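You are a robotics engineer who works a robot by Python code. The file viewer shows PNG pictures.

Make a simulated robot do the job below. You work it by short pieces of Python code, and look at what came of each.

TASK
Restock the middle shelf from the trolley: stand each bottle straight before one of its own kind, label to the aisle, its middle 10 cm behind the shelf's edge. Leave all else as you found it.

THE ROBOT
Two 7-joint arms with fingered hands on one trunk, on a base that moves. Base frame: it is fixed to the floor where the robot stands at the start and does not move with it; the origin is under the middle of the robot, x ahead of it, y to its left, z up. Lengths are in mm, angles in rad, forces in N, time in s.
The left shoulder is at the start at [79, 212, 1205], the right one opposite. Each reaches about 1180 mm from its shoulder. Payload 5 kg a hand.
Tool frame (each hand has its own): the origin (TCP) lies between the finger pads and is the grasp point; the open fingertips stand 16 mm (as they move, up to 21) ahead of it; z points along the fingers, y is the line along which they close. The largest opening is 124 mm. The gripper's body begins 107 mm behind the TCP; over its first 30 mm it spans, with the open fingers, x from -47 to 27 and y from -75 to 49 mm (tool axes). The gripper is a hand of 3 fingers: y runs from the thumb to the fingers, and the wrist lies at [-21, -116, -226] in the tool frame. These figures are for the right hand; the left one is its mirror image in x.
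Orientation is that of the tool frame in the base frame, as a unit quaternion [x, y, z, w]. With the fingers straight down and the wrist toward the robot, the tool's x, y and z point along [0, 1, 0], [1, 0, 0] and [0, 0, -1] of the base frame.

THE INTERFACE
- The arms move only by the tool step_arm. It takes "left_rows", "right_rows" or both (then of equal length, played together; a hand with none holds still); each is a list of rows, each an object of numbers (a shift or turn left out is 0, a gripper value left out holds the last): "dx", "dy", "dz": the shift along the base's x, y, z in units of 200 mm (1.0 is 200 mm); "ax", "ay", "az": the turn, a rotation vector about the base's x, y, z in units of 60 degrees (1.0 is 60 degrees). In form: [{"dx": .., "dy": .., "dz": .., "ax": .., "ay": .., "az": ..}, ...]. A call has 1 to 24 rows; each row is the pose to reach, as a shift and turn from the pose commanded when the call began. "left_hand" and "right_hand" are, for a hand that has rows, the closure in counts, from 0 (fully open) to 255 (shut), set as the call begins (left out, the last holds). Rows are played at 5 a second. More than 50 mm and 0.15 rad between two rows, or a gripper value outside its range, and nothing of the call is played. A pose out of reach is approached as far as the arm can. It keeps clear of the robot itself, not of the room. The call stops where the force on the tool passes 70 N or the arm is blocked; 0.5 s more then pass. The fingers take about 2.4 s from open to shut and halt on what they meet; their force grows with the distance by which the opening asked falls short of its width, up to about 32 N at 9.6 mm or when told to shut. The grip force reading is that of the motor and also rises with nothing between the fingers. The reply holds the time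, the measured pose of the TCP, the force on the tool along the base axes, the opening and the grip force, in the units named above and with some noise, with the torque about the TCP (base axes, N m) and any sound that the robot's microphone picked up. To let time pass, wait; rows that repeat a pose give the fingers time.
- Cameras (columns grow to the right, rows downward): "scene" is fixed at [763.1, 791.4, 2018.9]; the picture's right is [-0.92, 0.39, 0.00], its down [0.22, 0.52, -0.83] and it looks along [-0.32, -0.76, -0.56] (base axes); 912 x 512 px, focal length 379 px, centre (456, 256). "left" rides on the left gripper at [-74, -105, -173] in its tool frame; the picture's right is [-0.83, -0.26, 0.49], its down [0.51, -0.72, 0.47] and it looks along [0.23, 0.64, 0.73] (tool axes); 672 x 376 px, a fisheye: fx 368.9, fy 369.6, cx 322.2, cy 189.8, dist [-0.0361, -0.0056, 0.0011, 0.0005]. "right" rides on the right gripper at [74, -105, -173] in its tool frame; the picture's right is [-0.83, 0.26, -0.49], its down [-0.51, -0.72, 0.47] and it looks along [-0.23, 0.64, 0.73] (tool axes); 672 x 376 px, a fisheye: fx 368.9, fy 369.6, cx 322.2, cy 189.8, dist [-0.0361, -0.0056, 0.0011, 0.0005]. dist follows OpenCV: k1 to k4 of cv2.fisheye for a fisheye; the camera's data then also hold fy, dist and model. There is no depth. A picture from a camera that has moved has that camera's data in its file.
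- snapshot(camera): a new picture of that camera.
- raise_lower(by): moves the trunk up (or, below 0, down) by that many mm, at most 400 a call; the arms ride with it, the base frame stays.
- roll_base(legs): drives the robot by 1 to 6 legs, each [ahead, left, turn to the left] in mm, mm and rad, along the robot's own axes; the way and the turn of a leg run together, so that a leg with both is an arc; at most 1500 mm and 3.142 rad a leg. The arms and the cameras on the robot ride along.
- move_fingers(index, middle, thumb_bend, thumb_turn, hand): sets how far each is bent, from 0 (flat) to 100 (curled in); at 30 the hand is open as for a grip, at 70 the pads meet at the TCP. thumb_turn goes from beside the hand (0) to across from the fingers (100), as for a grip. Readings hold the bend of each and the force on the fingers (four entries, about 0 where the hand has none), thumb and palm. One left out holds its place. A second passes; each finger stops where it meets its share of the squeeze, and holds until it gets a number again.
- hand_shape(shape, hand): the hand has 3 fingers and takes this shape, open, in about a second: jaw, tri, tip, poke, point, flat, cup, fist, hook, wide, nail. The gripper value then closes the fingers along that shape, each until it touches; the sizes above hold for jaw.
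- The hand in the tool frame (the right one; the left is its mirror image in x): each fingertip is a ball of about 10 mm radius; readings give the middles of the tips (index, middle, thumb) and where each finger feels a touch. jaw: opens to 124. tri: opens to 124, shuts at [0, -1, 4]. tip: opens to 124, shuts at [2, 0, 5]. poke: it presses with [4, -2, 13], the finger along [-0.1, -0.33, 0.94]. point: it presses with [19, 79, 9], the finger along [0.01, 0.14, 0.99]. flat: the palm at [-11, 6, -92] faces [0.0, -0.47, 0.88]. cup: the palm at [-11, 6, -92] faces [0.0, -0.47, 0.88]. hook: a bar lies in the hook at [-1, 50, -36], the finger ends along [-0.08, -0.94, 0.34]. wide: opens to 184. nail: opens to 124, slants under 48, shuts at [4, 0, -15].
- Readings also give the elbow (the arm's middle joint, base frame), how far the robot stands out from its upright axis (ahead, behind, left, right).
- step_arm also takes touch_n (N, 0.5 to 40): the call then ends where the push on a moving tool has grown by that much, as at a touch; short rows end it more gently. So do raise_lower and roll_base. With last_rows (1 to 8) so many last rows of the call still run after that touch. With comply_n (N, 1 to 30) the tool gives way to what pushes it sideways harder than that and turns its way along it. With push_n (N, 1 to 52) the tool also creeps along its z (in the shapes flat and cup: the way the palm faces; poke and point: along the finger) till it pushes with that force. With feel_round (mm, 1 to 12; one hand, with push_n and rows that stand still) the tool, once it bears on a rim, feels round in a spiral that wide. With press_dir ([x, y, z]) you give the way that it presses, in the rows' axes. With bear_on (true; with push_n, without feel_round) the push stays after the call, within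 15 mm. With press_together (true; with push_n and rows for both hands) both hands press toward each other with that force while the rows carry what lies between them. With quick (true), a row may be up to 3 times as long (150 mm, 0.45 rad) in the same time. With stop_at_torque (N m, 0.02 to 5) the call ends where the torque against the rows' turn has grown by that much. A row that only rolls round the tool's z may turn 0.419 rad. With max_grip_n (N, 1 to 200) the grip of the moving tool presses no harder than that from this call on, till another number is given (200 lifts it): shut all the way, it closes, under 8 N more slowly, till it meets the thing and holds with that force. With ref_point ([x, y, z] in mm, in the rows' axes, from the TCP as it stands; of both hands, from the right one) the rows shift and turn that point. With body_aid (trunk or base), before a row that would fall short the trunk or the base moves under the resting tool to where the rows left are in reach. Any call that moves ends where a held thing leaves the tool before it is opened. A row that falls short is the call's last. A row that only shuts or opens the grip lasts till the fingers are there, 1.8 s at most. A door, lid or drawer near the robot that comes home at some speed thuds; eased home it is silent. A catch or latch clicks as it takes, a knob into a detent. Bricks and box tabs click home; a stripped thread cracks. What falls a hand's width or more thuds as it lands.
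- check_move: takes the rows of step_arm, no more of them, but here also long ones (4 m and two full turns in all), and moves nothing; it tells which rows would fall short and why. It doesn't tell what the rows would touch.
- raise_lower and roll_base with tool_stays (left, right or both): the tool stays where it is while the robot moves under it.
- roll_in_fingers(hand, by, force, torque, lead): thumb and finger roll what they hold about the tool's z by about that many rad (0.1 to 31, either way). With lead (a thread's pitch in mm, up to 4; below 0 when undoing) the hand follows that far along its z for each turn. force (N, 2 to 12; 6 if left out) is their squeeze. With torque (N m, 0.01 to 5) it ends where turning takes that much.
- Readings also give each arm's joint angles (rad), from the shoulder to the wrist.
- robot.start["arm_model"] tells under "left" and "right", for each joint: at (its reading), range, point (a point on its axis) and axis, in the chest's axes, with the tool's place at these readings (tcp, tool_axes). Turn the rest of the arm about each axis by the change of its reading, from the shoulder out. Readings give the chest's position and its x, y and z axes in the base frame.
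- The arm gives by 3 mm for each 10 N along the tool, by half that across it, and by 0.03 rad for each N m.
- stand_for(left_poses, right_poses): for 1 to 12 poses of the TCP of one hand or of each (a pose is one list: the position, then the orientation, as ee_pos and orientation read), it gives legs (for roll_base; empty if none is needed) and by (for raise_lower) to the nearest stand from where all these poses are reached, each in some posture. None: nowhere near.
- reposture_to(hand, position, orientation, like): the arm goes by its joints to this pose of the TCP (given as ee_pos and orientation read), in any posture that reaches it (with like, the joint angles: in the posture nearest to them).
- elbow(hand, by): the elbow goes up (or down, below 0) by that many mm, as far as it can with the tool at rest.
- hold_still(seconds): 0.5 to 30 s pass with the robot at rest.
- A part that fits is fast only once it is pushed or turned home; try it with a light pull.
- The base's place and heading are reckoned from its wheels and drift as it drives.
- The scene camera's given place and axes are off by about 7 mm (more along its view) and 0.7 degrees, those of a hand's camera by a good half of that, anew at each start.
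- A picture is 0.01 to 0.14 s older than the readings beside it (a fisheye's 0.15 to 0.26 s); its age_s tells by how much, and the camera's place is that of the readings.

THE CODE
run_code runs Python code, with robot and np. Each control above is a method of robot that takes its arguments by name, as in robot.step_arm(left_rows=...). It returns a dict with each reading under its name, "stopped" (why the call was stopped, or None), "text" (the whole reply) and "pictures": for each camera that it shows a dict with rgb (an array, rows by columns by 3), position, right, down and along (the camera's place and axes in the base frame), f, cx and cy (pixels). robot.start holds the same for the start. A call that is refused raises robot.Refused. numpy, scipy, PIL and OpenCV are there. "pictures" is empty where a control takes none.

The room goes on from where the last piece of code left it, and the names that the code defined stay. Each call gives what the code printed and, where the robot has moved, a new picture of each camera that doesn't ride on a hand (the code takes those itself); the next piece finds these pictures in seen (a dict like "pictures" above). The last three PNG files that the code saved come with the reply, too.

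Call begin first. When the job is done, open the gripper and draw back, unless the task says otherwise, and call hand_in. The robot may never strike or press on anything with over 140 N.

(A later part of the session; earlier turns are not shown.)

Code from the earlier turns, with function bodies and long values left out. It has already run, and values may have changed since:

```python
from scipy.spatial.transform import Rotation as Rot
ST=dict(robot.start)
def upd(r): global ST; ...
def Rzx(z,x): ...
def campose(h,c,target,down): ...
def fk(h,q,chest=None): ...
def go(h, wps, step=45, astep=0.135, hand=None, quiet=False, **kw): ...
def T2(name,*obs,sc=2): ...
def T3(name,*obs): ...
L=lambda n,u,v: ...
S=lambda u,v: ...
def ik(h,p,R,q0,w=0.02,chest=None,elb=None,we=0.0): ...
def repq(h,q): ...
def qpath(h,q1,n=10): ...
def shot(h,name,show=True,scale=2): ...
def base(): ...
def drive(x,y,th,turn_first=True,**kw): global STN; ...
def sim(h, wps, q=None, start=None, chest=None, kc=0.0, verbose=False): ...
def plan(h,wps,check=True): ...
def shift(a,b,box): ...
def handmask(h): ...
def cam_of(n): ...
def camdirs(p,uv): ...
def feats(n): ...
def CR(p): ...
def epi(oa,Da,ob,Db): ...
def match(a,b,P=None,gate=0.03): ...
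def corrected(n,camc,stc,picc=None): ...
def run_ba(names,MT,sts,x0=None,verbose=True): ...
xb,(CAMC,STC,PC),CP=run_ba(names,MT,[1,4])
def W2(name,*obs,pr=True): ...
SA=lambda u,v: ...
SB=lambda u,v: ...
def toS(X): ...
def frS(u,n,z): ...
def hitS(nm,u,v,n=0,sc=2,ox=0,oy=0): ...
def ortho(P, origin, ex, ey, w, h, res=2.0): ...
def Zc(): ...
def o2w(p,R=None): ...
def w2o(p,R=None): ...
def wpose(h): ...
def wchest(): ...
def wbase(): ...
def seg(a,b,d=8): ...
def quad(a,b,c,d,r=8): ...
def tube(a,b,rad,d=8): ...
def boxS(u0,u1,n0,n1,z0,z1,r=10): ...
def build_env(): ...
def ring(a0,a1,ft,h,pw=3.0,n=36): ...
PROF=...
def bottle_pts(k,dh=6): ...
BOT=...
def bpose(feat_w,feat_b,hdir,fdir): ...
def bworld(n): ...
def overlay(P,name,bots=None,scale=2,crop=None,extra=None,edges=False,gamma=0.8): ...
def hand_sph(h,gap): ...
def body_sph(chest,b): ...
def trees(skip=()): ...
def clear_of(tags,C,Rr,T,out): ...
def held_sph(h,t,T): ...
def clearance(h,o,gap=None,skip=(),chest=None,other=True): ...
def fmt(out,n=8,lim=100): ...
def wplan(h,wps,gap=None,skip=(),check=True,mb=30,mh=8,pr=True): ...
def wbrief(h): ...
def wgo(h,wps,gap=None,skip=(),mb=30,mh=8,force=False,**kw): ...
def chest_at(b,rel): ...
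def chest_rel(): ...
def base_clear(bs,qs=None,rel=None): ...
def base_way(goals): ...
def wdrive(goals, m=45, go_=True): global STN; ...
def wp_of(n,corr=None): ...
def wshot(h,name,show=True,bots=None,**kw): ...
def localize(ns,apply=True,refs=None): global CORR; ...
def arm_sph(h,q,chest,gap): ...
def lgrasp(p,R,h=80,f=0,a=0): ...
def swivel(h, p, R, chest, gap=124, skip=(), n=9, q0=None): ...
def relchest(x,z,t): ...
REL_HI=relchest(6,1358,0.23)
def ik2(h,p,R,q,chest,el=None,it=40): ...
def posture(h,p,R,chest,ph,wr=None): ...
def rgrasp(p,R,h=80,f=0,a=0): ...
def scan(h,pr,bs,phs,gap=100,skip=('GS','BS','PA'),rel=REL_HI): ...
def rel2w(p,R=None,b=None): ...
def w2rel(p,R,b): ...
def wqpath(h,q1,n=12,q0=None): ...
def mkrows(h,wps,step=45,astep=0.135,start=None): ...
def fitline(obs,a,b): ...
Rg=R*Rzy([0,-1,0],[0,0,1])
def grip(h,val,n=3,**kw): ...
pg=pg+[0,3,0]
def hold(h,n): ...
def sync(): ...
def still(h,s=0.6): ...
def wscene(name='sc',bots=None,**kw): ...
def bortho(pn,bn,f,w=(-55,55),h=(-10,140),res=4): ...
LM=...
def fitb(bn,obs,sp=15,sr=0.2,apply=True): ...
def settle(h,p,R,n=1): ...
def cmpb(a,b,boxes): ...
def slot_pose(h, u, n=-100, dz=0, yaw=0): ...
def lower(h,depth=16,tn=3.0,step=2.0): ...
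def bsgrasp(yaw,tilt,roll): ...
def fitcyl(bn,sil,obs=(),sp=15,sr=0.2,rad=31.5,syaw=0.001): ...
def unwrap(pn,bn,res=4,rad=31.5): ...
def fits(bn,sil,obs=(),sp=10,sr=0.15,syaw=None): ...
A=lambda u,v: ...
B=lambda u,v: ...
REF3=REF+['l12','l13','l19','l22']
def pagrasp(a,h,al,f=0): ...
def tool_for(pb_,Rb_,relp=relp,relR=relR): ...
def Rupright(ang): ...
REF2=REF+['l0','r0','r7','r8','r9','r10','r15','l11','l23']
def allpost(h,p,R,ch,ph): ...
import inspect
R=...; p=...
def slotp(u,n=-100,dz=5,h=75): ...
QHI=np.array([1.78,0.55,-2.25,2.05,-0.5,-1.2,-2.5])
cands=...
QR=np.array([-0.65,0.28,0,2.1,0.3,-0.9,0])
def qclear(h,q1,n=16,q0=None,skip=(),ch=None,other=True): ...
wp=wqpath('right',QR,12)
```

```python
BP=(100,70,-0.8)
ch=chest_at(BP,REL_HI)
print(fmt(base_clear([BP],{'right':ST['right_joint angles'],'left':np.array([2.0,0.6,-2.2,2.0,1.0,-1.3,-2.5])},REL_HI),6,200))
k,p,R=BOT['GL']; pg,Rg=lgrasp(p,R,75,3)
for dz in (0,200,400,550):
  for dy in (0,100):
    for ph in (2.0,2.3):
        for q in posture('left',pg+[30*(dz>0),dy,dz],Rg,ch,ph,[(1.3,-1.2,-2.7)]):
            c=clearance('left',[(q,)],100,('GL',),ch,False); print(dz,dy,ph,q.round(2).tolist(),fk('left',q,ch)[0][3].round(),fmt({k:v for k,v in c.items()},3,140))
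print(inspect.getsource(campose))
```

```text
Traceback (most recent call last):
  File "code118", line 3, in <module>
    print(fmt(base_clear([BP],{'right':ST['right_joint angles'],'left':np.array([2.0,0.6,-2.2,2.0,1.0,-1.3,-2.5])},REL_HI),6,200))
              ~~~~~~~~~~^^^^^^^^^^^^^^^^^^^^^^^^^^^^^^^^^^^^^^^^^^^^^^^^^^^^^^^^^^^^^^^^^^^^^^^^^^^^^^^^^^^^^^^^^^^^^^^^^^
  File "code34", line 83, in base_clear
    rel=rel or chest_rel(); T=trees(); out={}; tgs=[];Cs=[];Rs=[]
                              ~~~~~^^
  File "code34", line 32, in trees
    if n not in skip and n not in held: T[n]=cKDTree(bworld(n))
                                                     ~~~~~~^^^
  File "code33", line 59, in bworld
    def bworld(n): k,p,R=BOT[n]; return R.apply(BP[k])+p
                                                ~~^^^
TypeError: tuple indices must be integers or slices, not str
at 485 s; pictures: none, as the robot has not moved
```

```python
BP={k_:bottle_pts(k_) for k_ in PROF}
STP=(100,70,-0.8)
ch=chest_at(STP,REL_HI)
print(fmt(base_clear([STP],{'right':ST['right_joint angles'],'left':np.array([2.0,0.6,-2.2,2.0,1.0,-1.3,-2.5])},REL_HI),6,200))
k,p,R=BOT['GL']; pg,Rg=lgrasp(p,R,75,3)
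for dz in (0,200,400,550):
  for dy in (0,100):
    for ph in (2.0,2.3):
        for q in posture('left',pg+[30*(dz>0),dy,dz],Rg,ch,ph,[(1.3,-1.2,-2.7)]):
            c=clearance('left',[(q,)],100,('GL',),ch,False); print(dz,dy,ph,q.round(2).tolist(),fk('left',q,ch)[0][3].round(),fmt({k:v for k,v in c.items()},3,140))
print(PROF)
```

```text
Lthumb-mid 98, body-handle 98, Lfing-tr_far 102, Rwrist-tags 102, Lthumb-tags 106, Rfing-low 121
0 0 2.0 [1.45, 0.26, -2.19, 1.25, 1.62, -1.25, -2.87] [ 639.  -46. 1171.] thumb-tr_floor 7, fing-tr_floor 7, thumb-tr_front 15
0 0 2.3 [1.57, 0.14, -2.47, 1.25, 1.87, -1.07, -2.9] [ 622.  -97. 1218.] thumb-tr_floor 7, fing-tr_floor 7, thumb-tr_front 15
0 100 2.0 [1.44, 0.44, -2.21, 1.5, 1.48, -1.22, -2.75] [ 683.   30. 1178.] fing-BL -7, fing-PB -5, thumb-tr_floor 24
0 100 2.3 [1.59, 0.3, -2.49, 1.5, 1.69, -1.01, -2.76] [ 669.  -36. 1231.] fing-BL -7, fing-PB -5, thumb-tr_floor 24
200 0 2.0 [1.75, 0.42, -2.15, 1.59, 1.72, -1.41, -2.8] [ 702.   -5. 1311.] wrist-mid 77, wrist-tags 80, fore-mid 82
200 0 2.3 [1.92, 0.29, -2.43, 1.59, 1.94, -1.2, -2.86] [ 675.  -57. 1380.] wrist-mid 79, wrist-tags 82, fore-mid 82
200 100 2.0 [1.77, 0.6, -2.19, 1.83, 1.62, -1.38, -2.72] [ 732.   77. 1319.] palm-tr_near 134, fing-tr_near 135
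200 100 2.3 [1.96, 0.44, -2.48, 1.83, 1.8, -1.14, -2.76] [ 709.   12. 1395.] palm-tr_near 134, fing-tr_near 135
400 0 2.0 [2.04, 0.5, -2.09, 1.78, 1.93, -1.58, -2.78] [ 712.   34. 1440.] wrist-tags 76, fore-tags 78, palm-tags 80
400 0 2.3 [2.24, 0.36, -2.37, 1.78, 2.12, -1.36, -2.88] [ 670.   -3. 1523.] wrist-tags 78, fore-tags 78, palm-tags 80
400 100 2.0 [2.11, 0.68, -2.16, 2.01, 1.87, -1.54, -2.73] [ 732.  120. 1453.] 
400 100 2.3 [2.33, 0.51, -2.46, 2.01, 2.03, -1.3, -2.83] [ 691.   73. 1544.] 
550 0 2.0 [2.24, 0.52, -2.03, 1.79, 2.1, -1.73, -2.81] [ 697.   63. 1523.] wrist-tags 67, wrist-upper 68, fore-tags 71
550 0 2.3 [2.45, 0.4, -2.32, 1.79, 2.27, -1.53, -2.94] [ 646.   43. 1607.] wrist-tags 71, fore-tags 71, wrist-upper 72
550 100 2.0 [2.35, 0.7, -2.11, 2.03, 2.08, -1.69, -2.78] [ 710.  155. 1539.] 
550 100 2.3 [2.58, 0.54, -2.42, 2.03, 2.23, -1.47, -2.92] [ 655.  128. 1631.] 
{'G': (3.0, [(0, -39, 39, 19), (8, -43, 43, 22), (50, -44, 44, 22), (85, -42, 42, 22), (125, -32, 32, 20), (163, -20, 20, 17), (205, -18, 18, 16), (210, -14, 14, 14), (243, -14, 14, 12), (246, -36, 35, 12), (256, -50, 35, 12), (272, -50, 15, 12), (276, -15, 10, 8)]), 'B': (2.0, [(0, -27, 27, 27), (6, -32.5, 32.5, 32.5), (140, -32.5, 32.5, 32.5), (160, -27, 27, 27), (175, -14, 14, 14), (185, -15, 15, 15), (205, -15, 15, 15)]), 'P': (4.0, [(0, -38, 38, 17), (6, -42, 42, 21), (130, -42, 42, 21), (142, -42, 36, 20), (165, -43, 2, 17), (190, -42, -11, 15), (208, -40, -12, 13), (222, -24, -6, 8), (234, -1, 4, 2)])}
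at 485 s; pictures: none, as the robot has not moved
```

```python
way=base_way([(-150,280,-0.7),STP])
for q in ([1.85,0.75,-2.25,2.1,0.4,-1.2,-2.55],[2.05,0.8,-2.2,2.1,0.4,-1.2,-2.5],[2.1,0.85,-2.2,2.1,0.0,-1.2,-2.4],[2.2,0.85,-2.2,2.1,0.8,-1.2,-2.5]):
    q=np.array(q); pts,ax,t,T=fk('left',q,chest_at(STP,REL_HI)); print(q,'tcp',t.round(),'z',T[:,2].round(2),'x',T[:,0].round(2),'el',pts[3].round())
    print('    ',fmt(base_clear(way,{'left':q},REL_HI),6,160)); print('    here',fmt(qclear('left',q),5,200))
```

```text
[ 1.85  0.75 -2.25  2.1   0.4  -1.2  -2.55] tcp [ 682. -308.  942.] z [ 0.16 -0.85 -0.51] x [-0.66  0.29 -0.69] el [ 747.  147. 1349.]
     Lpalm-handle -13, Lfing-handle -11, Lfing-tr_near -11, Lfing-tr_back -10, Lpalm-tr_near -0, Lpalm-tr_back 2
    here 
[ 2.05  0.8  -2.2   2.1   0.4  -1.2  -2.5 ] tcp [ 751. -353. 1109.] z [ 0.27 -0.92 -0.28] x [-0.6   0.07 -0.8 ] el [ 744.  174. 1420.]
     Lfing-handle -6, Lpalm-handle 35, Lfing-tr_back 89, Lthumb-handle 97, body-handle 98, Rwrist-tags 102
    here fing-handle 126
[ 2.1   0.85 -2.2   2.1   0.   -1.2  -2.4 ] tcp [ 773. -374. 1231.] z [ 0.21 -0.98  0.05] x [-0.35 -0.12 -0.93] el [ 743.  200. 1433.]
     Lthumb-posts 94, body-handle 98, Rwrist-tags 102, Lfing-handle 118, Lpalm-handle 118, Rfing-low 121
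    here fing-handle 124
[ 2.2   0.85 -2.2   2.1   0.8  -1.2  -2.5 ] tcp [ 780. -309. 1142.] z [ 0.38 -0.84 -0.39] x [-0.77 -0.05 -0.64] el [ 736.  207. 1465.]
     Lfing-handle 21, Lpalm-handle 81, body-handle 98, Rwrist-tags 102, Lfing-tr_back 114, Lthumb-handle 118
    here
at 485 s; pictures: none, as the robot has not moved
```

```python
QTL=np.array([2.15,0.9,-2.2,2.15,0.1,-1.25,-2.4])
pts,ax,t,T=fk('left',QTL,chest_at(STP,REL_HI)); print(t.round(),T.round(2)); print(fmt(base_clear(way,{'left':QTL},REL_HI),6,160))
# first, an intermediate with the hand a bit nearer the robot, well away from the trolley
QM=np.array([1.9,0.65,-2.2,2.2,-0.3,-1.25,-2.45]); print('here',fmt(qclear('left',QM),5,300), fmt(qclear('left',QTL,q0=QM),5,300))
pts,ax,t,T=fk('left',QM,wchest()); print(t.round(),pts[3].round())
po,Ro=w2o(t,Rot.from_matrix(T))
r=upd(robot.reposture_to(hand='left',position=[float(a) for a in po],orientation=[float(a) for a in Ro.as_quat()],like=[float(a) for a in QM])); print(r['text'][:300]); wbrief('left'); print(wchest()[0])
```

```text
[ 788. -340. 1248.] [[-0.39  0.87  0.3 ]
 [-0.16  0.26 -0.95]
 [-0.91 -0.42  0.04]]
body-handle 98, Rwrist-tags 102, Rfing-low 121, Rfore-tags 121, Lthumb-posts 121, Rpalm-tags 123
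here  
[ 150.  305. 1135.] [ 142.  861. 1365.]
time: 493.4
left_ee_pos: [135.3, 287.9, 1134.4]
left_orientation: [0.384, 0.591, -0.528, 0.474]
left_force: [-1.2, -0.4, -0.2]
left_ft_torque: [0.0, 0.02, 0.02]
left_finger_gap: 111.4
left_grasp_force: 0.1
left_shape: jaw
left_bend: [34.0, 34.0, 34.0, 98.0]
left_finger forces: [0.0, 0.1, 0.1, 0.1, 0
left W p [ 149.2  305.2 1134.4] x [-0.255 -0.052 -0.966] y [ 0.951  0.17  -0.26 ] z [ 0.177 -0.984  0.007] 
   F [-1.2, -0.4, -0.2] T [0.0, 0.02, 0.02] gap 111.4 ff [0.0, 0.1, 0.1, 0.1, 0.0, 0.0] q [ 1.87  0.66 -2.17  2.2  -0.3  -1.24 -2.47] el [ 139.  868. 1355.] stop None
[-442.973  611.591 1356.2  ]
at 493 s; pictures: scene
```

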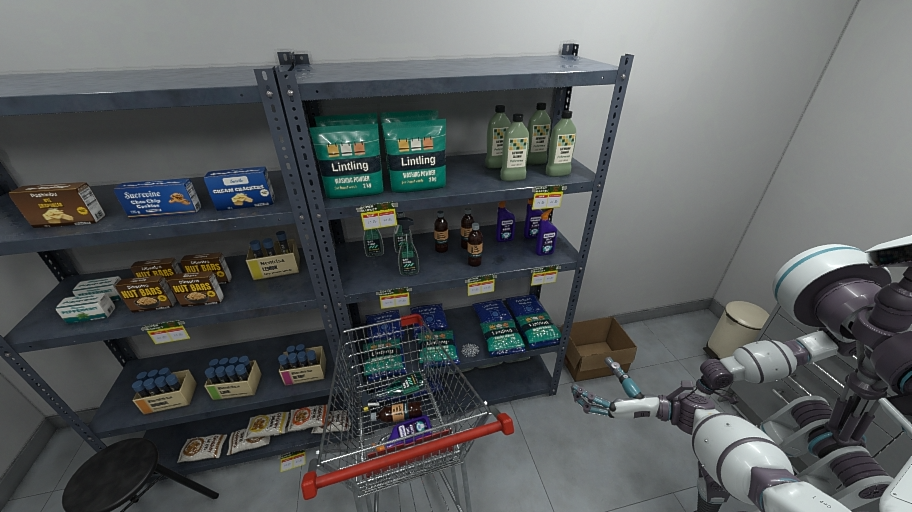

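```python
def reh(p,R,b=STP):
    a,A=w2rel(p,R,b); return rel2w(a,A)
def back(X,b=STP):
    a,_=w2rel(X,Rot.identity(),wbase()); return rel2w(a,b=np.array(b))
k,p,R=BOT['PB']; pg,Rg=lgrasp(p,R,80,3)
hov=(pg+[0,-60,400],Rg)
q_h=posture('left',*reh(*hov),wchest(),2.1,[(1.5,-1.2,-2.7)])[0]; print(q_h.round(2))
wgo('left',wqpath('left',q_h,8)); print('elbow as at the stance',back(o2w(np.array(ST['left_elbow']))).round())
for dz,dy in ((200,-20),(0,0)):
    wgo('left',[reh(pg+[0,dy,dz],Rg)]); print('elbow as at the stance',back(o2w(np.array(ST['left_elbow']))).round(), wchest()[0])
    print(fmt(clearance('left',[(np.array(ST['left_joint angles']),)],100,('PB',),chest_at(STP,chest_rel()),False),8,140))
```

```text
[ 2.19  0.67 -2.31  2.1   1.78 -1.51 -2.71]
PLAN left ok q [ 1.94  0.79 -2.    2.1   1.67 -1.74 -2.68] err 0 el [ 128.  922. 1386.] |  | every row is in reach
["left joints allow a turn about the tool's z of: [0.524, -5.411]"]
left W p [  94.1  601.4 1002.8] x [-0.96  -0.275 -0.055] y [-0.267  0.956 -0.12 ] z [ 0.086 -0.1   -0.991] 
   F [-0.3, 0.1, 1.2] T [0.01, -0.01, -0.02] gap 111.4 ff [0.1, 0.0, 0.0, 0.0, 0.0, 0.0] q [ 1.97  0.78 -2.03  2.1   1.68 -1.71 -2.68] el [ 127.  920. 1395.] stop None
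elbow as at the stance [ 749.  163. 1395.]
PLAN left ok q [ 1.65  0.76 -2.11  1.97  1.37 -1.53 -2.68] err 0 el [ 124.  915. 1275.] |  | every row is in reach
["left joints allow a turn about the tool's z of: [0.873, -2.618]"]
left W p [ 81.7 640.9 801.5] x [-0.96  -0.273 -0.056] y [-0.266  0.957 -0.114] z [ 0.085 -0.094 -0.992] 
   F [0.2, 0.6, 0.2] T [-0.02, -0.01, 0.0] gap 111.4 ff [0.0, 0.0, 0.0, 0.0, 0.1, 0.0] q [ 1.7   0.74 -2.19  1.96  1.4  -1.48 -2.67] el [ 131.  906. 1292.] stop None
elbow as at the stance [ 747.  148. 1292.] [-442.976  611.691 1356.5  ]
fing-seat 122, fing-tr_back 126, palm-tr_near 135
PLAN left ok q [ 1.34  0.63 -2.13  1.61  1.2  -1.33 -2.75] err 0 el [  96.  873. 1153.] |  | every row is in reach
["left joints allow a turn about the tool's z of: [0.873, -4.189]"]
left W p [ 75.1 659.1 600.8] x [-0.96  -0.273 -0.055] y [-0.266  0.958 -0.11 ] z [ 0.082 -0.091 -0.992] 
   F [0.0, -0.6, 0.4] T [0.03, 0.04, -0.04] gap 111.4 ff [0.0, 0.1, 0.0, 0.0, 0.1, 0.0] q [ 1.4   0.59 -2.24  1.6   1.27 -1.26 -2.73] el [ 108.  853. 1171.] stop None
elbow as at the stance [ 707.  106. 1171.] [-443.015  613.391 1355.8  ]
thumb-BL -6, thumb-tr_floor 22, fing-tr_floor 27, fing-tr_back 63, elbow-handle 66, wrist-tr_near 70, fing-seat 88, fore-tr_near 92
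at 500 s; pictures: scene
```

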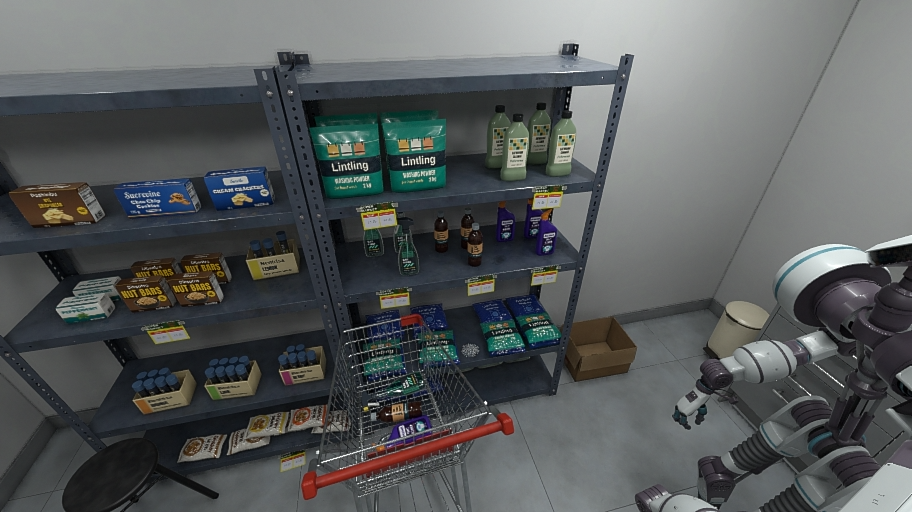

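```python
wgo('left',[reh(*hov)])
wgo('left',wqpath('left',QTL,8))
wdrive([(-150,280,-0.7)])
wshot('left','l44',show=False); localize(['l44'],refs=sorted(set(REF2+REF3))); overlay(CP['l44'],'l44',edges=True); print(wbase()); wdrive([STP],go_=False)
```

```text
PLAN left ok q [ 1.87  0.81 -1.91  2.1   1.64 -1.8  -2.67] err 0 el [ 127.  930. 1362.] |  | every row is in reach
["left joints allow a turn about the tool's z of: [0.524, -4.014]"]
left W p [  92.9  602.1 1003.7] x [-0.96  -0.272 -0.064] y [-0.264  0.958 -0.113] z [ 0.092 -0.091 -0.992] 
   F [0.4, 0.5, -0.1] T [-0.01, 0.0, 0.01] gap 111.4 ff [0.0, 0.0, 0.0, 0.0, 0.0, 0.0] q [ 1.96  0.78 -2.03  2.1   1.68 -1.72 -2.67] el [ 128.  918. 1392.] stop None
PLAN left ok q [ 2.    0.95 -2.01  2.15  0.08 -1.26 -2.52] err 0 el [  99. 1000. 1394.] |  | every row is in reach
["left joints allow a turn about the tool's z of: [1.222, -5.934]"]
left W p [ 339.4  466.7 1241.1] x [-0.314 -0.28  -0.907] y [ 0.731  0.538 -0.42 ] z [ 0.606 -0.795  0.036] 
   F [0.2, -0.1, -0.4] T [-0.01, 0.03, -0.01] gap 111.4 ff [0.0, 0.0, 0.0, 0.0, 0.0, 0.1] q [ 2.08  0.93 -2.11  2.15  0.09 -1.24 -2.46] el [  99.  992. 1417.] stop None
DRIVE ok Lfing-handle 125, Lpalm-handle 129
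base W [-144.448  290.743   -0.692] stopped None []
LOC matches 376 inl 0.83 delta [-12.9  -4.4   0. ] sd [1.5 2.3 2.2] pic [-1.7 -0.4  0.  -0.  -0.   0.9]
[-160.97   283.894   -0.693]
DRIVE ok body-handle 98, Rwrist-tags 105, Lthumb-posts 120, Rfing-low 123, Rfore-tags 124, Rpalm-tags 126, Rpalm-low 131, body-tr_back 137
at 509 s; pictures: scene, l44.png
```

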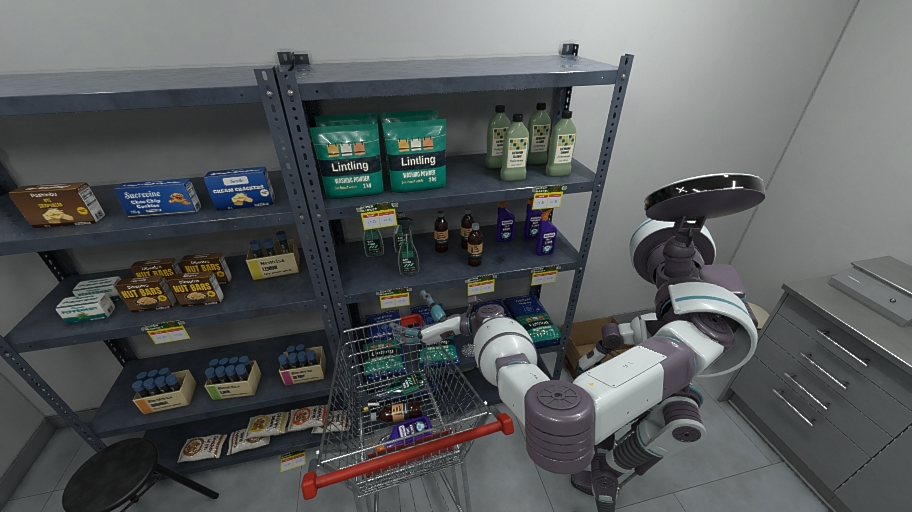

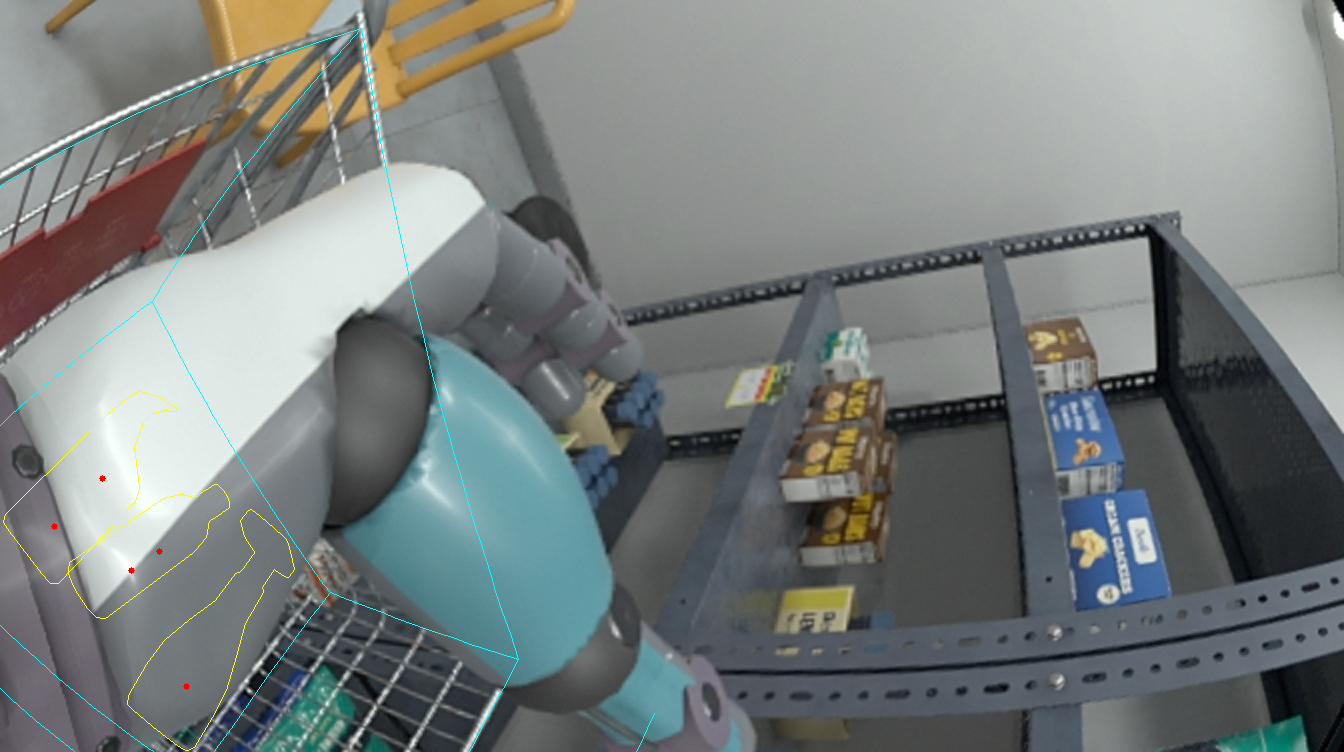

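```python
wdrive([STP])
wshot('left','l45',show=False); localize(['l45'],refs=sorted(set(REF2+REF3))); overlay(CP['l45'],'l45',edges=True); print(wbase()); wbrief('left')
k,p,R=BOT['BL']; Rdown=Rot.from_matrix(np.c_[[-1,0,0],[0,1,0],[0,0,-1]])
hov=(np.array([620,-150,960.]),Rdown)
q_h=posture('left',*hov,wchest(),2.0,[(1.5,-1.2,-2.7)])[0]; print(q_h.round(2)); wplan('left',wqpath('left',q_h,8))
```

```text
DRIVE ok body-handle 98, Rwrist-tags 105, Lthumb-posts 120, Rfing-low 123, Rfore-tags 124, Rpalm-tags 126, Rpalm-low 131, body-tr_back 137
base W [101.926  73.469  -0.811] stopped None []
LOC matches 345 inl 0.87 delta [-0.4 -1.3  0.8] sd [1.3 2.  2.2] pic [ 1.5  0.5  0.  -0.  -0.  -0.4]
[101.648  72.164  -0.81 ]
left W p [ 788.  -347.3 1241.2] x [-0.395 -0.154 -0.906] y [ 0.872  0.247 -0.422] z [ 0.289 -0.957  0.037] 
   F [-0.4, 0.1, -0.4] T [-0.03, 0.04, 0.01] gap 111.4 ff [0.0, 0.1, 0.0, 0.0, 0.0, 0.0] q [ 2.08  0.93 -2.11  2.15  0.09 -1.24 -2.46] el [ 746.  229. 1418.] stop None
[ 1.98  0.65 -2.17  1.92  1.82 -1.65 -2.74]
PLAN left ok q [ 1.83  0.72 -1.98  1.92  1.73 -1.79 -2.71] err 0 el [ 748.  118. 1349.] | fing-tr_far 86 | every row is in reach
at 513 s; pictures: scene, l45.png
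```

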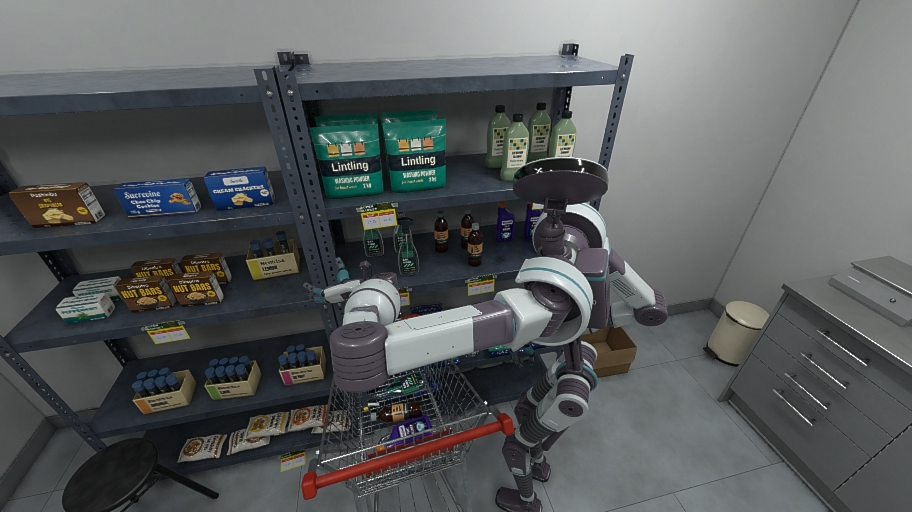

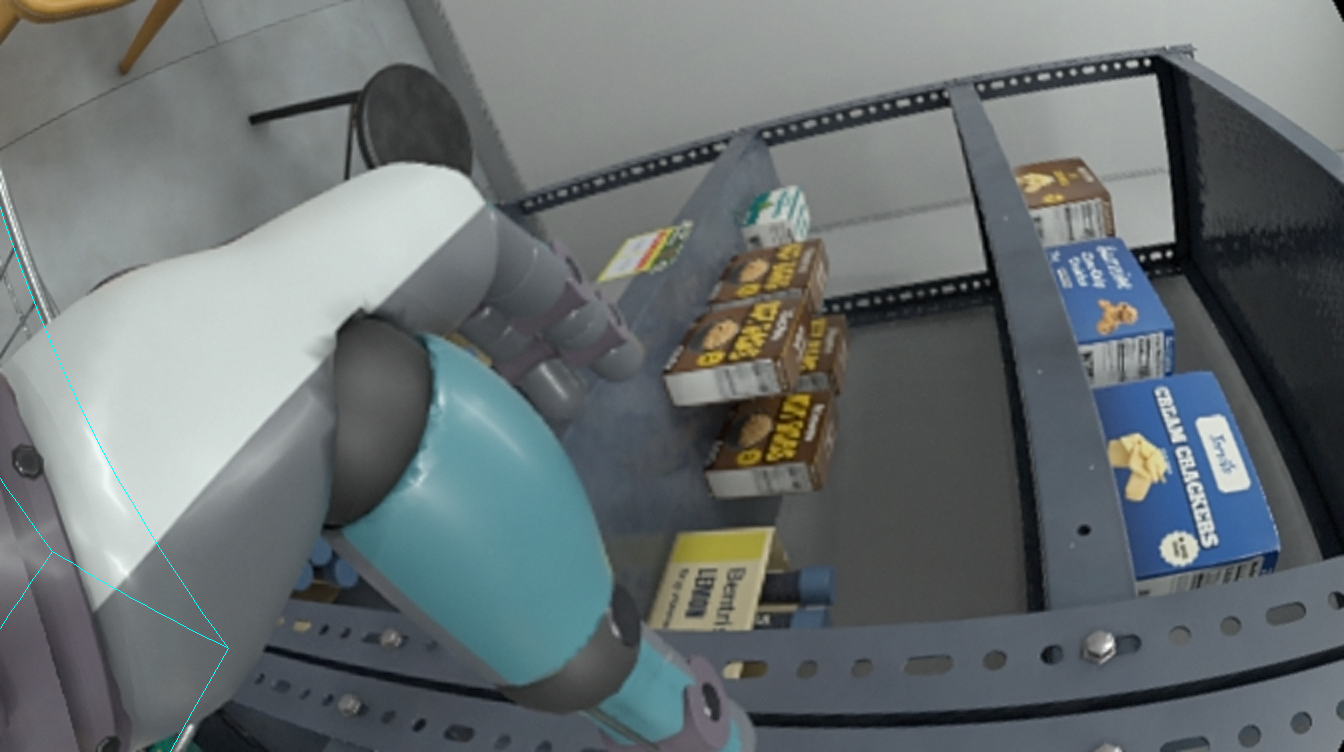

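```python
Rv=Rot.from_rotvec([-0.45,0,0])*Rdown
print(Rv.as_matrix().round(2))
hv=(np.array([590,-260,900.]),Rv)
q_h=posture('left',*hv,wchest(),2.0,[(1.0,-1.2,-2.7)])[0]; print(q_h.round(2))
hv0=(np.array([620,-230,1020.]),Rv); q_0=posture('left',*hv0,wchest(),2.0,[(1.0,-1.2,-2.7)])[0]
wgo('left',wqpath('left',q_0,8)); still('left'); wshot('left','l46',show=False)
wgo('left',[hv]); still('left'); wshot('left','l47',show=False)
localize(['l46','l47'],refs=REF2)
overlay(CP['l46'],'l46',edges=True); overlay(CP['l47'],'l47',edges=True)
```

```text
[[-1.    0.    0.  ]
 [ 0.    0.9  -0.43]
 [-0.   -0.43 -0.9 ]]
[ 1.93  0.61 -2.18  1.94  1.58 -1.2  -2.63]
PLAN left ok q [ 1.9   0.82 -1.87  2.04  1.62 -1.52 -2.71] err 0 el [ 753.  167. 1376.] |  | every row is in reach
["left joints allow a turn about the tool's z of: [1.047, -3.316]"]
left W p [ 621.3 -231.5 1020.5] x [-1.    -0.003  0.001] y [-0.003  0.9   -0.436] z [ 0.    -0.436 -0.9  ] 
   F [-0.4, 0.5, 0.5] T [0.02, 0.0, 0.0] gap 111.4 ff [0.1, 0.0, 0.1, 0.0, 0.1, 0.0] q [ 2.02  0.79 -2.    2.03  1.66 -1.43 -2.71] el [ 747.  158. 1412.] stop None
left mean F [0.2, 0.7, -0.6] T [0.03, 0.0, 0.02] gap 111.4 ff [0.0, 0.0, 0.0, 0.0, 0.1, 0.0]
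PLAN left ok q [ 1.78  0.68 -1.98  1.94  1.49 -1.36 -2.64] err 0 el [ 744.  103. 1326.] |  | every row is in reach
["left joints allow a turn about the tool's z of: [1.396, -3.665]"]
left W p [ 590.1 -259.6  900.3] x [-1.     0.005  0.002] y [ 0.004  0.903 -0.429] z [-0.004 -0.429 -0.903] 
   F [-0.2, 0.0, 0.5] T [0.03, -0.02, -0.02] gap 111.4 ff [0.1, 0.0, 0.1, 0.1, 0.0, 0.1] q [ 1.84  0.66 -2.06  1.93  1.53 -1.3  -2.65] el [ 742.   91. 1352.] stop None
left mean F [0.0, 0.2, 0.2] T [-0.01, -0.02, 0.03] gap 111.4 ff [0.1, 0.1, 0.0, 0.0, 0.0, 0.0]
LOC matches 685 inl 0.79 delta [ 0.2 -0.2  3.7] sd [1.  1.2 1.5] pic [ 1.4  1.9  0.9 -0.6 -0.3 -0.1 -0.1  1.7 -0.9  0.6  0.3  0.9]
at 520 s; pictures: scene, l46.png, l47.png
```

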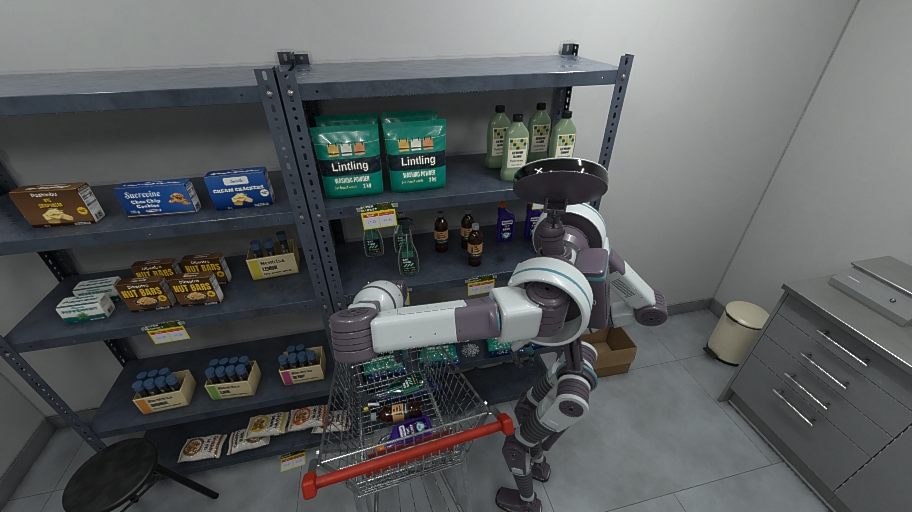

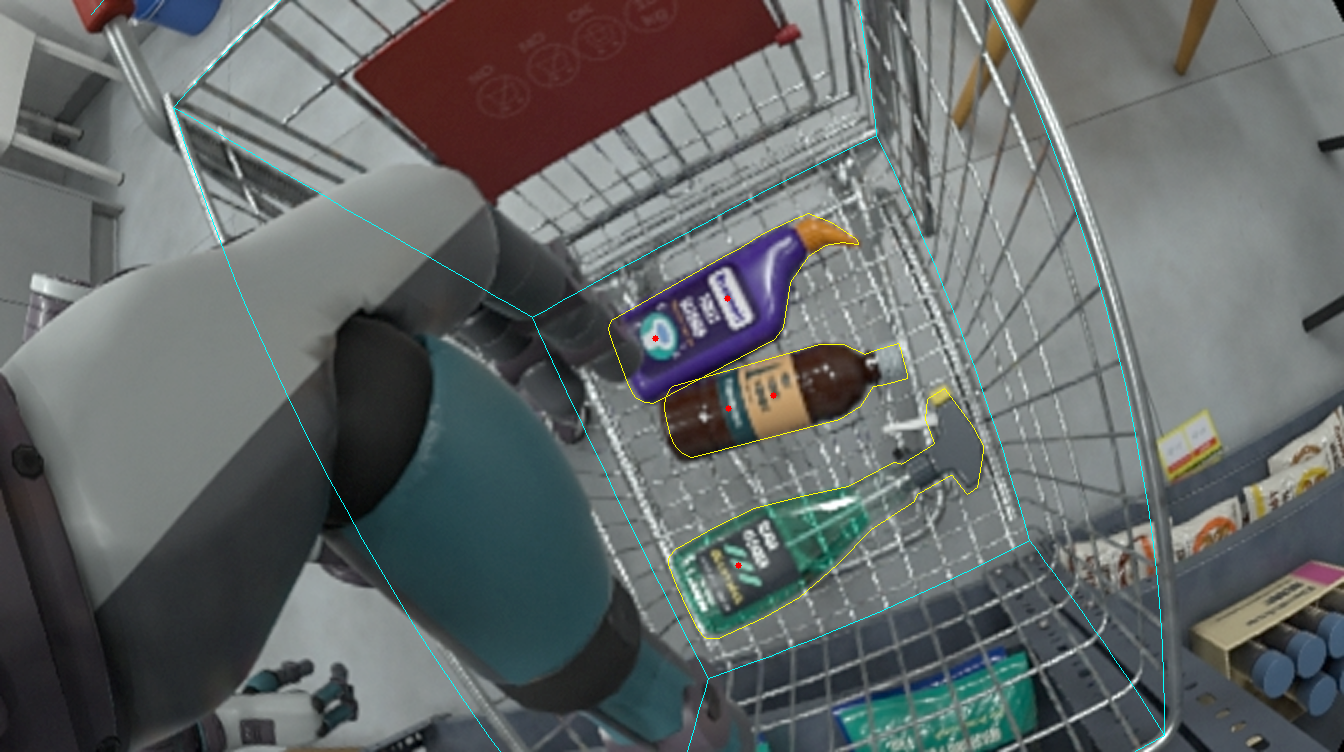

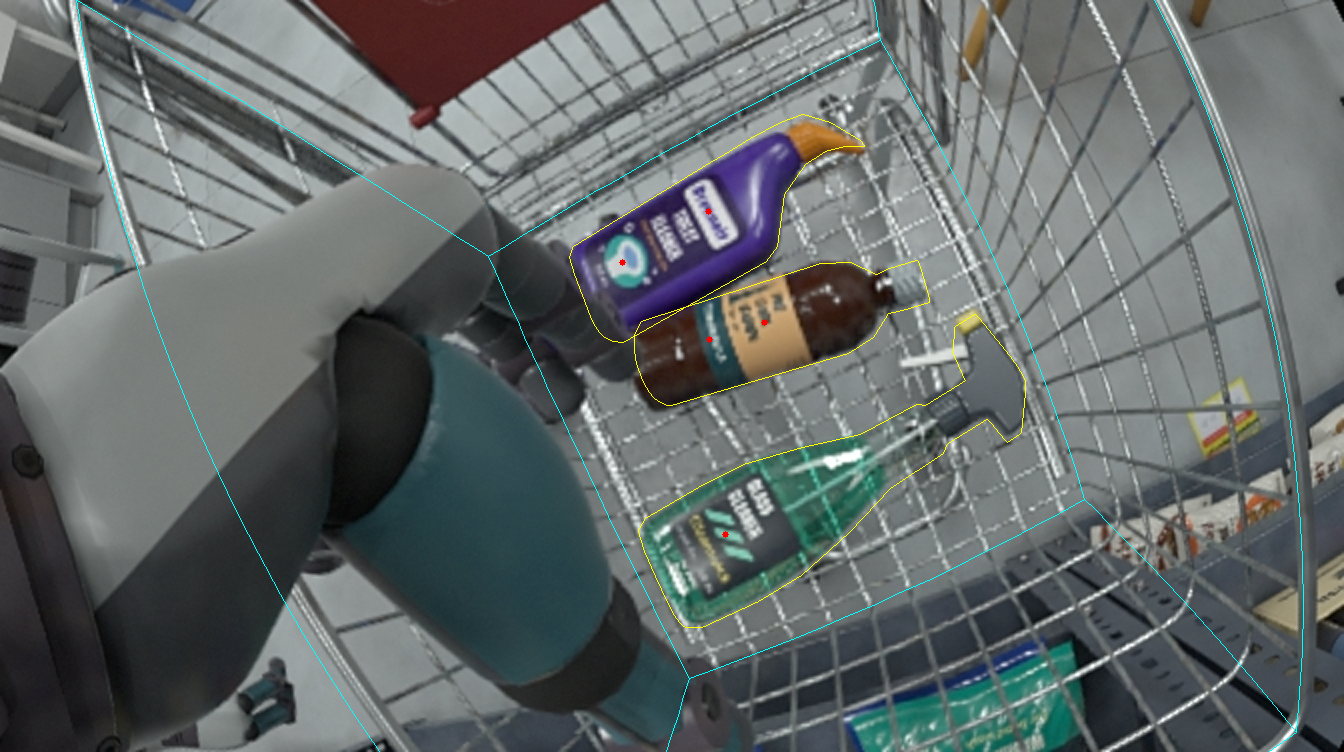

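```python
wgo('left',[(np.array([660,-230,830.]),Rot.from_rotvec([-0.35,0,0])*Rdown)]); still('left'); wshot('left','l48',show=False)
wgo('left',[(np.array([550,-270,780.]),Rot.from_rotvec([-0.3,0,0])*Rdown)]); still('left'); wshot('left','l49',show=False)
localize(['l46','l47','l48','l49'],refs=REF2)
overlay(CP['l48'],'l48',edges=True); overlay(CP['l49'],'l49',edges=True); print(LM)
```

```text
PLAN left ok q [ 1.71  0.69 -2.04  1.75  1.49 -1.35 -2.82] err 0 el [ 742.  110. 1300.] |  | every row is in reach
["left joints allow a turn about the tool's z of: [0.873, -3.84]"]
left W p [ 660.1 -228.6  828.9] x [-1.     0.    -0.005] y [ 0.002  0.938 -0.347] z [ 0.005 -0.347 -0.938] 
   F [0.0, -0.5, 0.2] T [-0.01, 0.02, 0.0] gap 111.4 ff [0.1, 0.1, 0.0, 0.0, 0.0, 0.1] q [ 1.76  0.67 -2.12  1.76  1.52 -1.29 -2.81] el [ 740.  101. 1318.] stop None
left mean F [0.0, 0.2, -0.1] T [-0.02, 0.0, -0.01] gap 111.4 ff [0.1, 0.0, 0.0, 0.1, 0.0, 0.0]
PLAN left ok q [ 1.6   0.49 -2.02  1.72  1.47 -1.37 -2.63] err 0 el [ 709.   26. 1250.] | palm-tr_near 80, thumb-tr_front 82, fing-tr_near 83, wrist-mid 91, wrist-tags 91, fore-mid 99, fore-tags 100 | every row is in reach
["left joints allow a turn about the tool's z of: [1.222, -3.665]"]
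left W p [ 549.6 -271.4  779.9] x [-1.    -0.004 -0.006] y [-0.002  0.956 -0.295] z [ 0.006 -0.295 -0.956] 
   F [0.2, 0.2, 0.8] T [-0.03, 0.02, -0.02] gap 111.4 ff [0.1, 0.0, 0.0, 0.0, 0.1, 0.0] q [ 1.66  0.46 -2.11  1.72  1.53 -1.3  -2.62] el [ 706.    8. 1274.] stop None
left mean F [-0.2, -0.1, -0.4] T [0.02, -0.01, 0.01] gap 111.4 ff [0.0, 0.0, 0.1, 0.0, 0.0, 0.0]
LOC matches 1087 inl 0.78 delta [ 0.4 -0.4 -0.1] sd [0.7 0.9 1.1] pic [ 1.8  2.2  1.  -0.8 -0.1 -0.1  0.2  2.  -0.7  0.4  0.5  0.9  0.5  1.5  0.3 -0.5 -0.1  0.2 -0.8  1.  -1.   0.9 -0.4  0.2]
{'G': {'TL': (-29, 96, 17), 'TR': (29, 96, 17), 'BL': (-29, 24, 18), 'BR': (29, 24, 18), 'str': (-2.5, 57, 21), 'glass': (-14, 87.5, 20), 'clean': (-9, 73, 21), 'noz': (-42.5, 264.5, 0), 'col': (0, 220.5, 0), 'trig': (-42, 208, 0)}, 'P': {'brand': (0, 113, 20), 'logo': (0, 42, 20), 'blue': (0, 46, 20), 'toilet': (0, 92, 20), 'clean': (0, 76, 20), 'tip': (3, 234, 0), 'capb': (-25, 191, 0), 'brandL': (-29, 113, 18), 'brandR': (29, 113, 18)}, 'B': {'cap': (0, 195, 0), 'captop': (0, 205, 0), 'base': (0, 0, 0), 'teal': (0, 56, 31.5), 'clean': (0, 88, 32.5), 'floor': (-3, 99.5, 32.4), 'pine': (-5.5, 110.5, 32), 'brand': (-1.5, 63, 32.5), 'tree': (-21.3, 90, 24.5)}}
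at 524 s; pictures: scene, l48.png, l49.png
```

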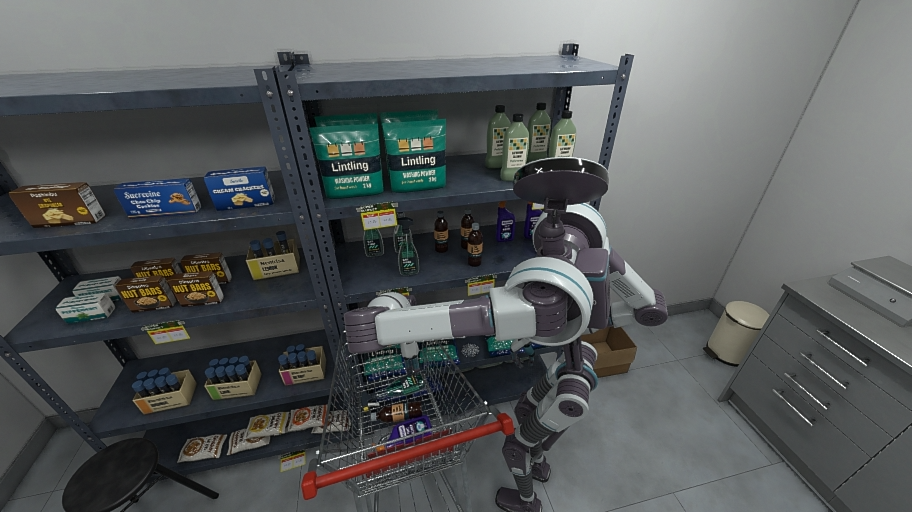

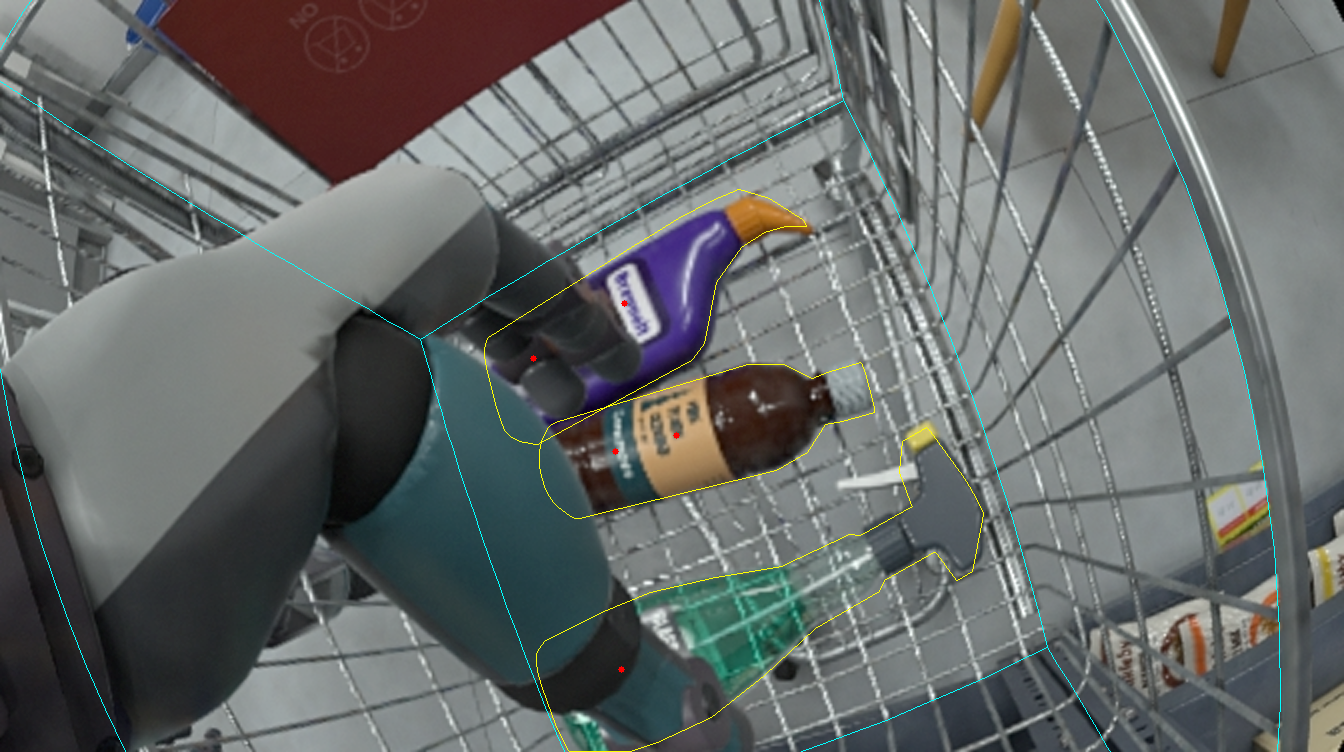

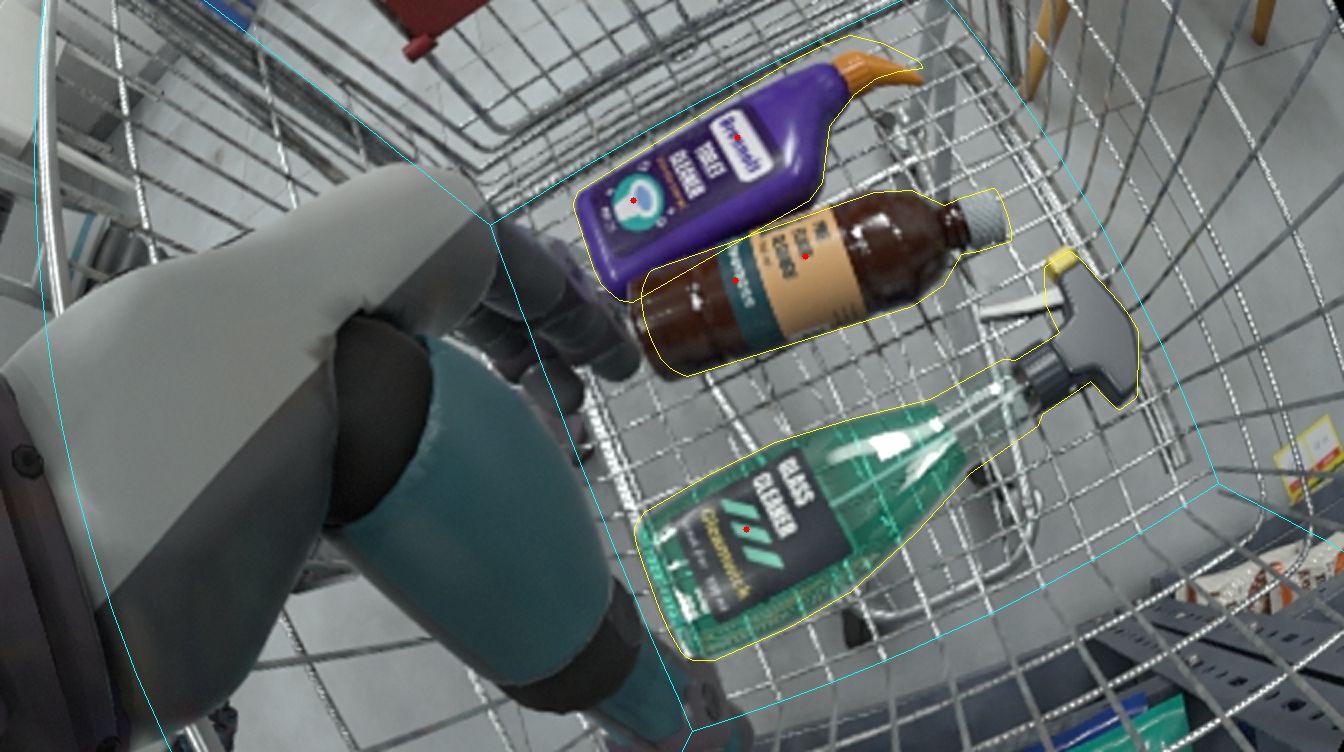

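```python
fitb('GL',[('l49','str',749,536),('l49','glass',793,481),('l49','clean',776,506),('l49','noz',1062,262),('l49','col',1045,377),('l49','TL',795,449),('l49','TR',851,549),('l49','BR',722,621),
 ('l47','str',726,534),('l47','glass',759,497),('l47','clean',747,516),('l47','noz',968,321),('l47','col',952,417),('l46','str',739,567),('l46','noz',939,395),('l46','col',921,467),('l48','noz',921,436),('l48','col',891,551)])
fitb('PB',[('l49','brand',745,146),('l49','logo',639,202),('l49','tip',925,81),('l49','toilet',711,164),('l49','clean',687,177),('l47','brand',711,214),('l47','logo',626,261),('l47','tip',864,147),('l48','brand',633,303),('l48','tip',815,234),('l46','brand',729,299),('l46','logo',658,336),('l46','tip',858,243)])
fitb('BL',[('l49','cap',984,220),('l49','clean',783,261),('l49','floor',802,245),('l49','pine',822,232),('l47','cap',908,285),('l47','clean',749,321),('l47','floor',763,313),('l48','cap',850,391),('l48','clean',660,433),('l48','floor',677,421),('l46','cap',890,364),('l46','clean',760,396)])
overlay(CP['l49'],'l49',scale=3,crop=(270,0,600,350)); overlay(CP['l47'],'l47',scale=3,crop=(260,30,560,330))
```

```text
fit GL shift [-0.9  0.1 -2.4] rot deg [ 3.3  4.3 -0. ] sd [1.1 0.3 2.1] [1.3 3.6 0.4] res [ 1.  -1.4  1.5  0.4 -1.  -0.3  1.1 -0.4 -0.2 -2.3  2.1 -0.7  0.9  1.9 -0.7  0.4  0.4  0.7  0.1  0.3 -1.9 -0.4  0.7  1.5 -2.  -1.7  0.5 -0.6  0.1  1.5 -1.
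  1.9 -0.8  2.2 -1.9 -2.1]
   base [ 489.8 -272.3  609.4] up [1.    0.007 0.029] label [-0.03   0.089  0.996]
fit PB shift [-2.9 -0.5 -9.8] rot deg [-1.8  1.2 -0.7] sd [2.5 0.4 2. ] [1.3 7.  1.3] res [-1.  -0.7  1.4 -0.1 -1.  -1.1  0.8 -1.3  1.4 -1.4  0.3  0.   1.  -0.2 -0.2  2.6 -0.6  1.4 -2.9 -0.4  0.3  0.2  0.5  0.   0.   1.9]
   base [530.5 -56.7 587.5] up [ 0.996 -0.084  0.028] label [-0.02   0.095  0.995]
fit BL shift [ 1.9 -0.9 -3.2] rot deg [  4.8 -10.4   0.3] sd [4.7 0.7 2.4] [1.9 9.3 2.6] res [-0.1 -1.   1.2 -1.5  1.1  0.3  0.2  1.3 -0.5  0.  -0.5  0.3 -0.  -0.5 -0.9  0.8 -0.1 -0.  -0.3  0.9 -0.2  0.2 -0.4 -1. ]
   base [ 545.1 -133.1  584.4] up [ 0.959 -0.255  0.123] label [-0.091  0.133  0.987]
at 524 s; pictures: l49.png, l47.png
```

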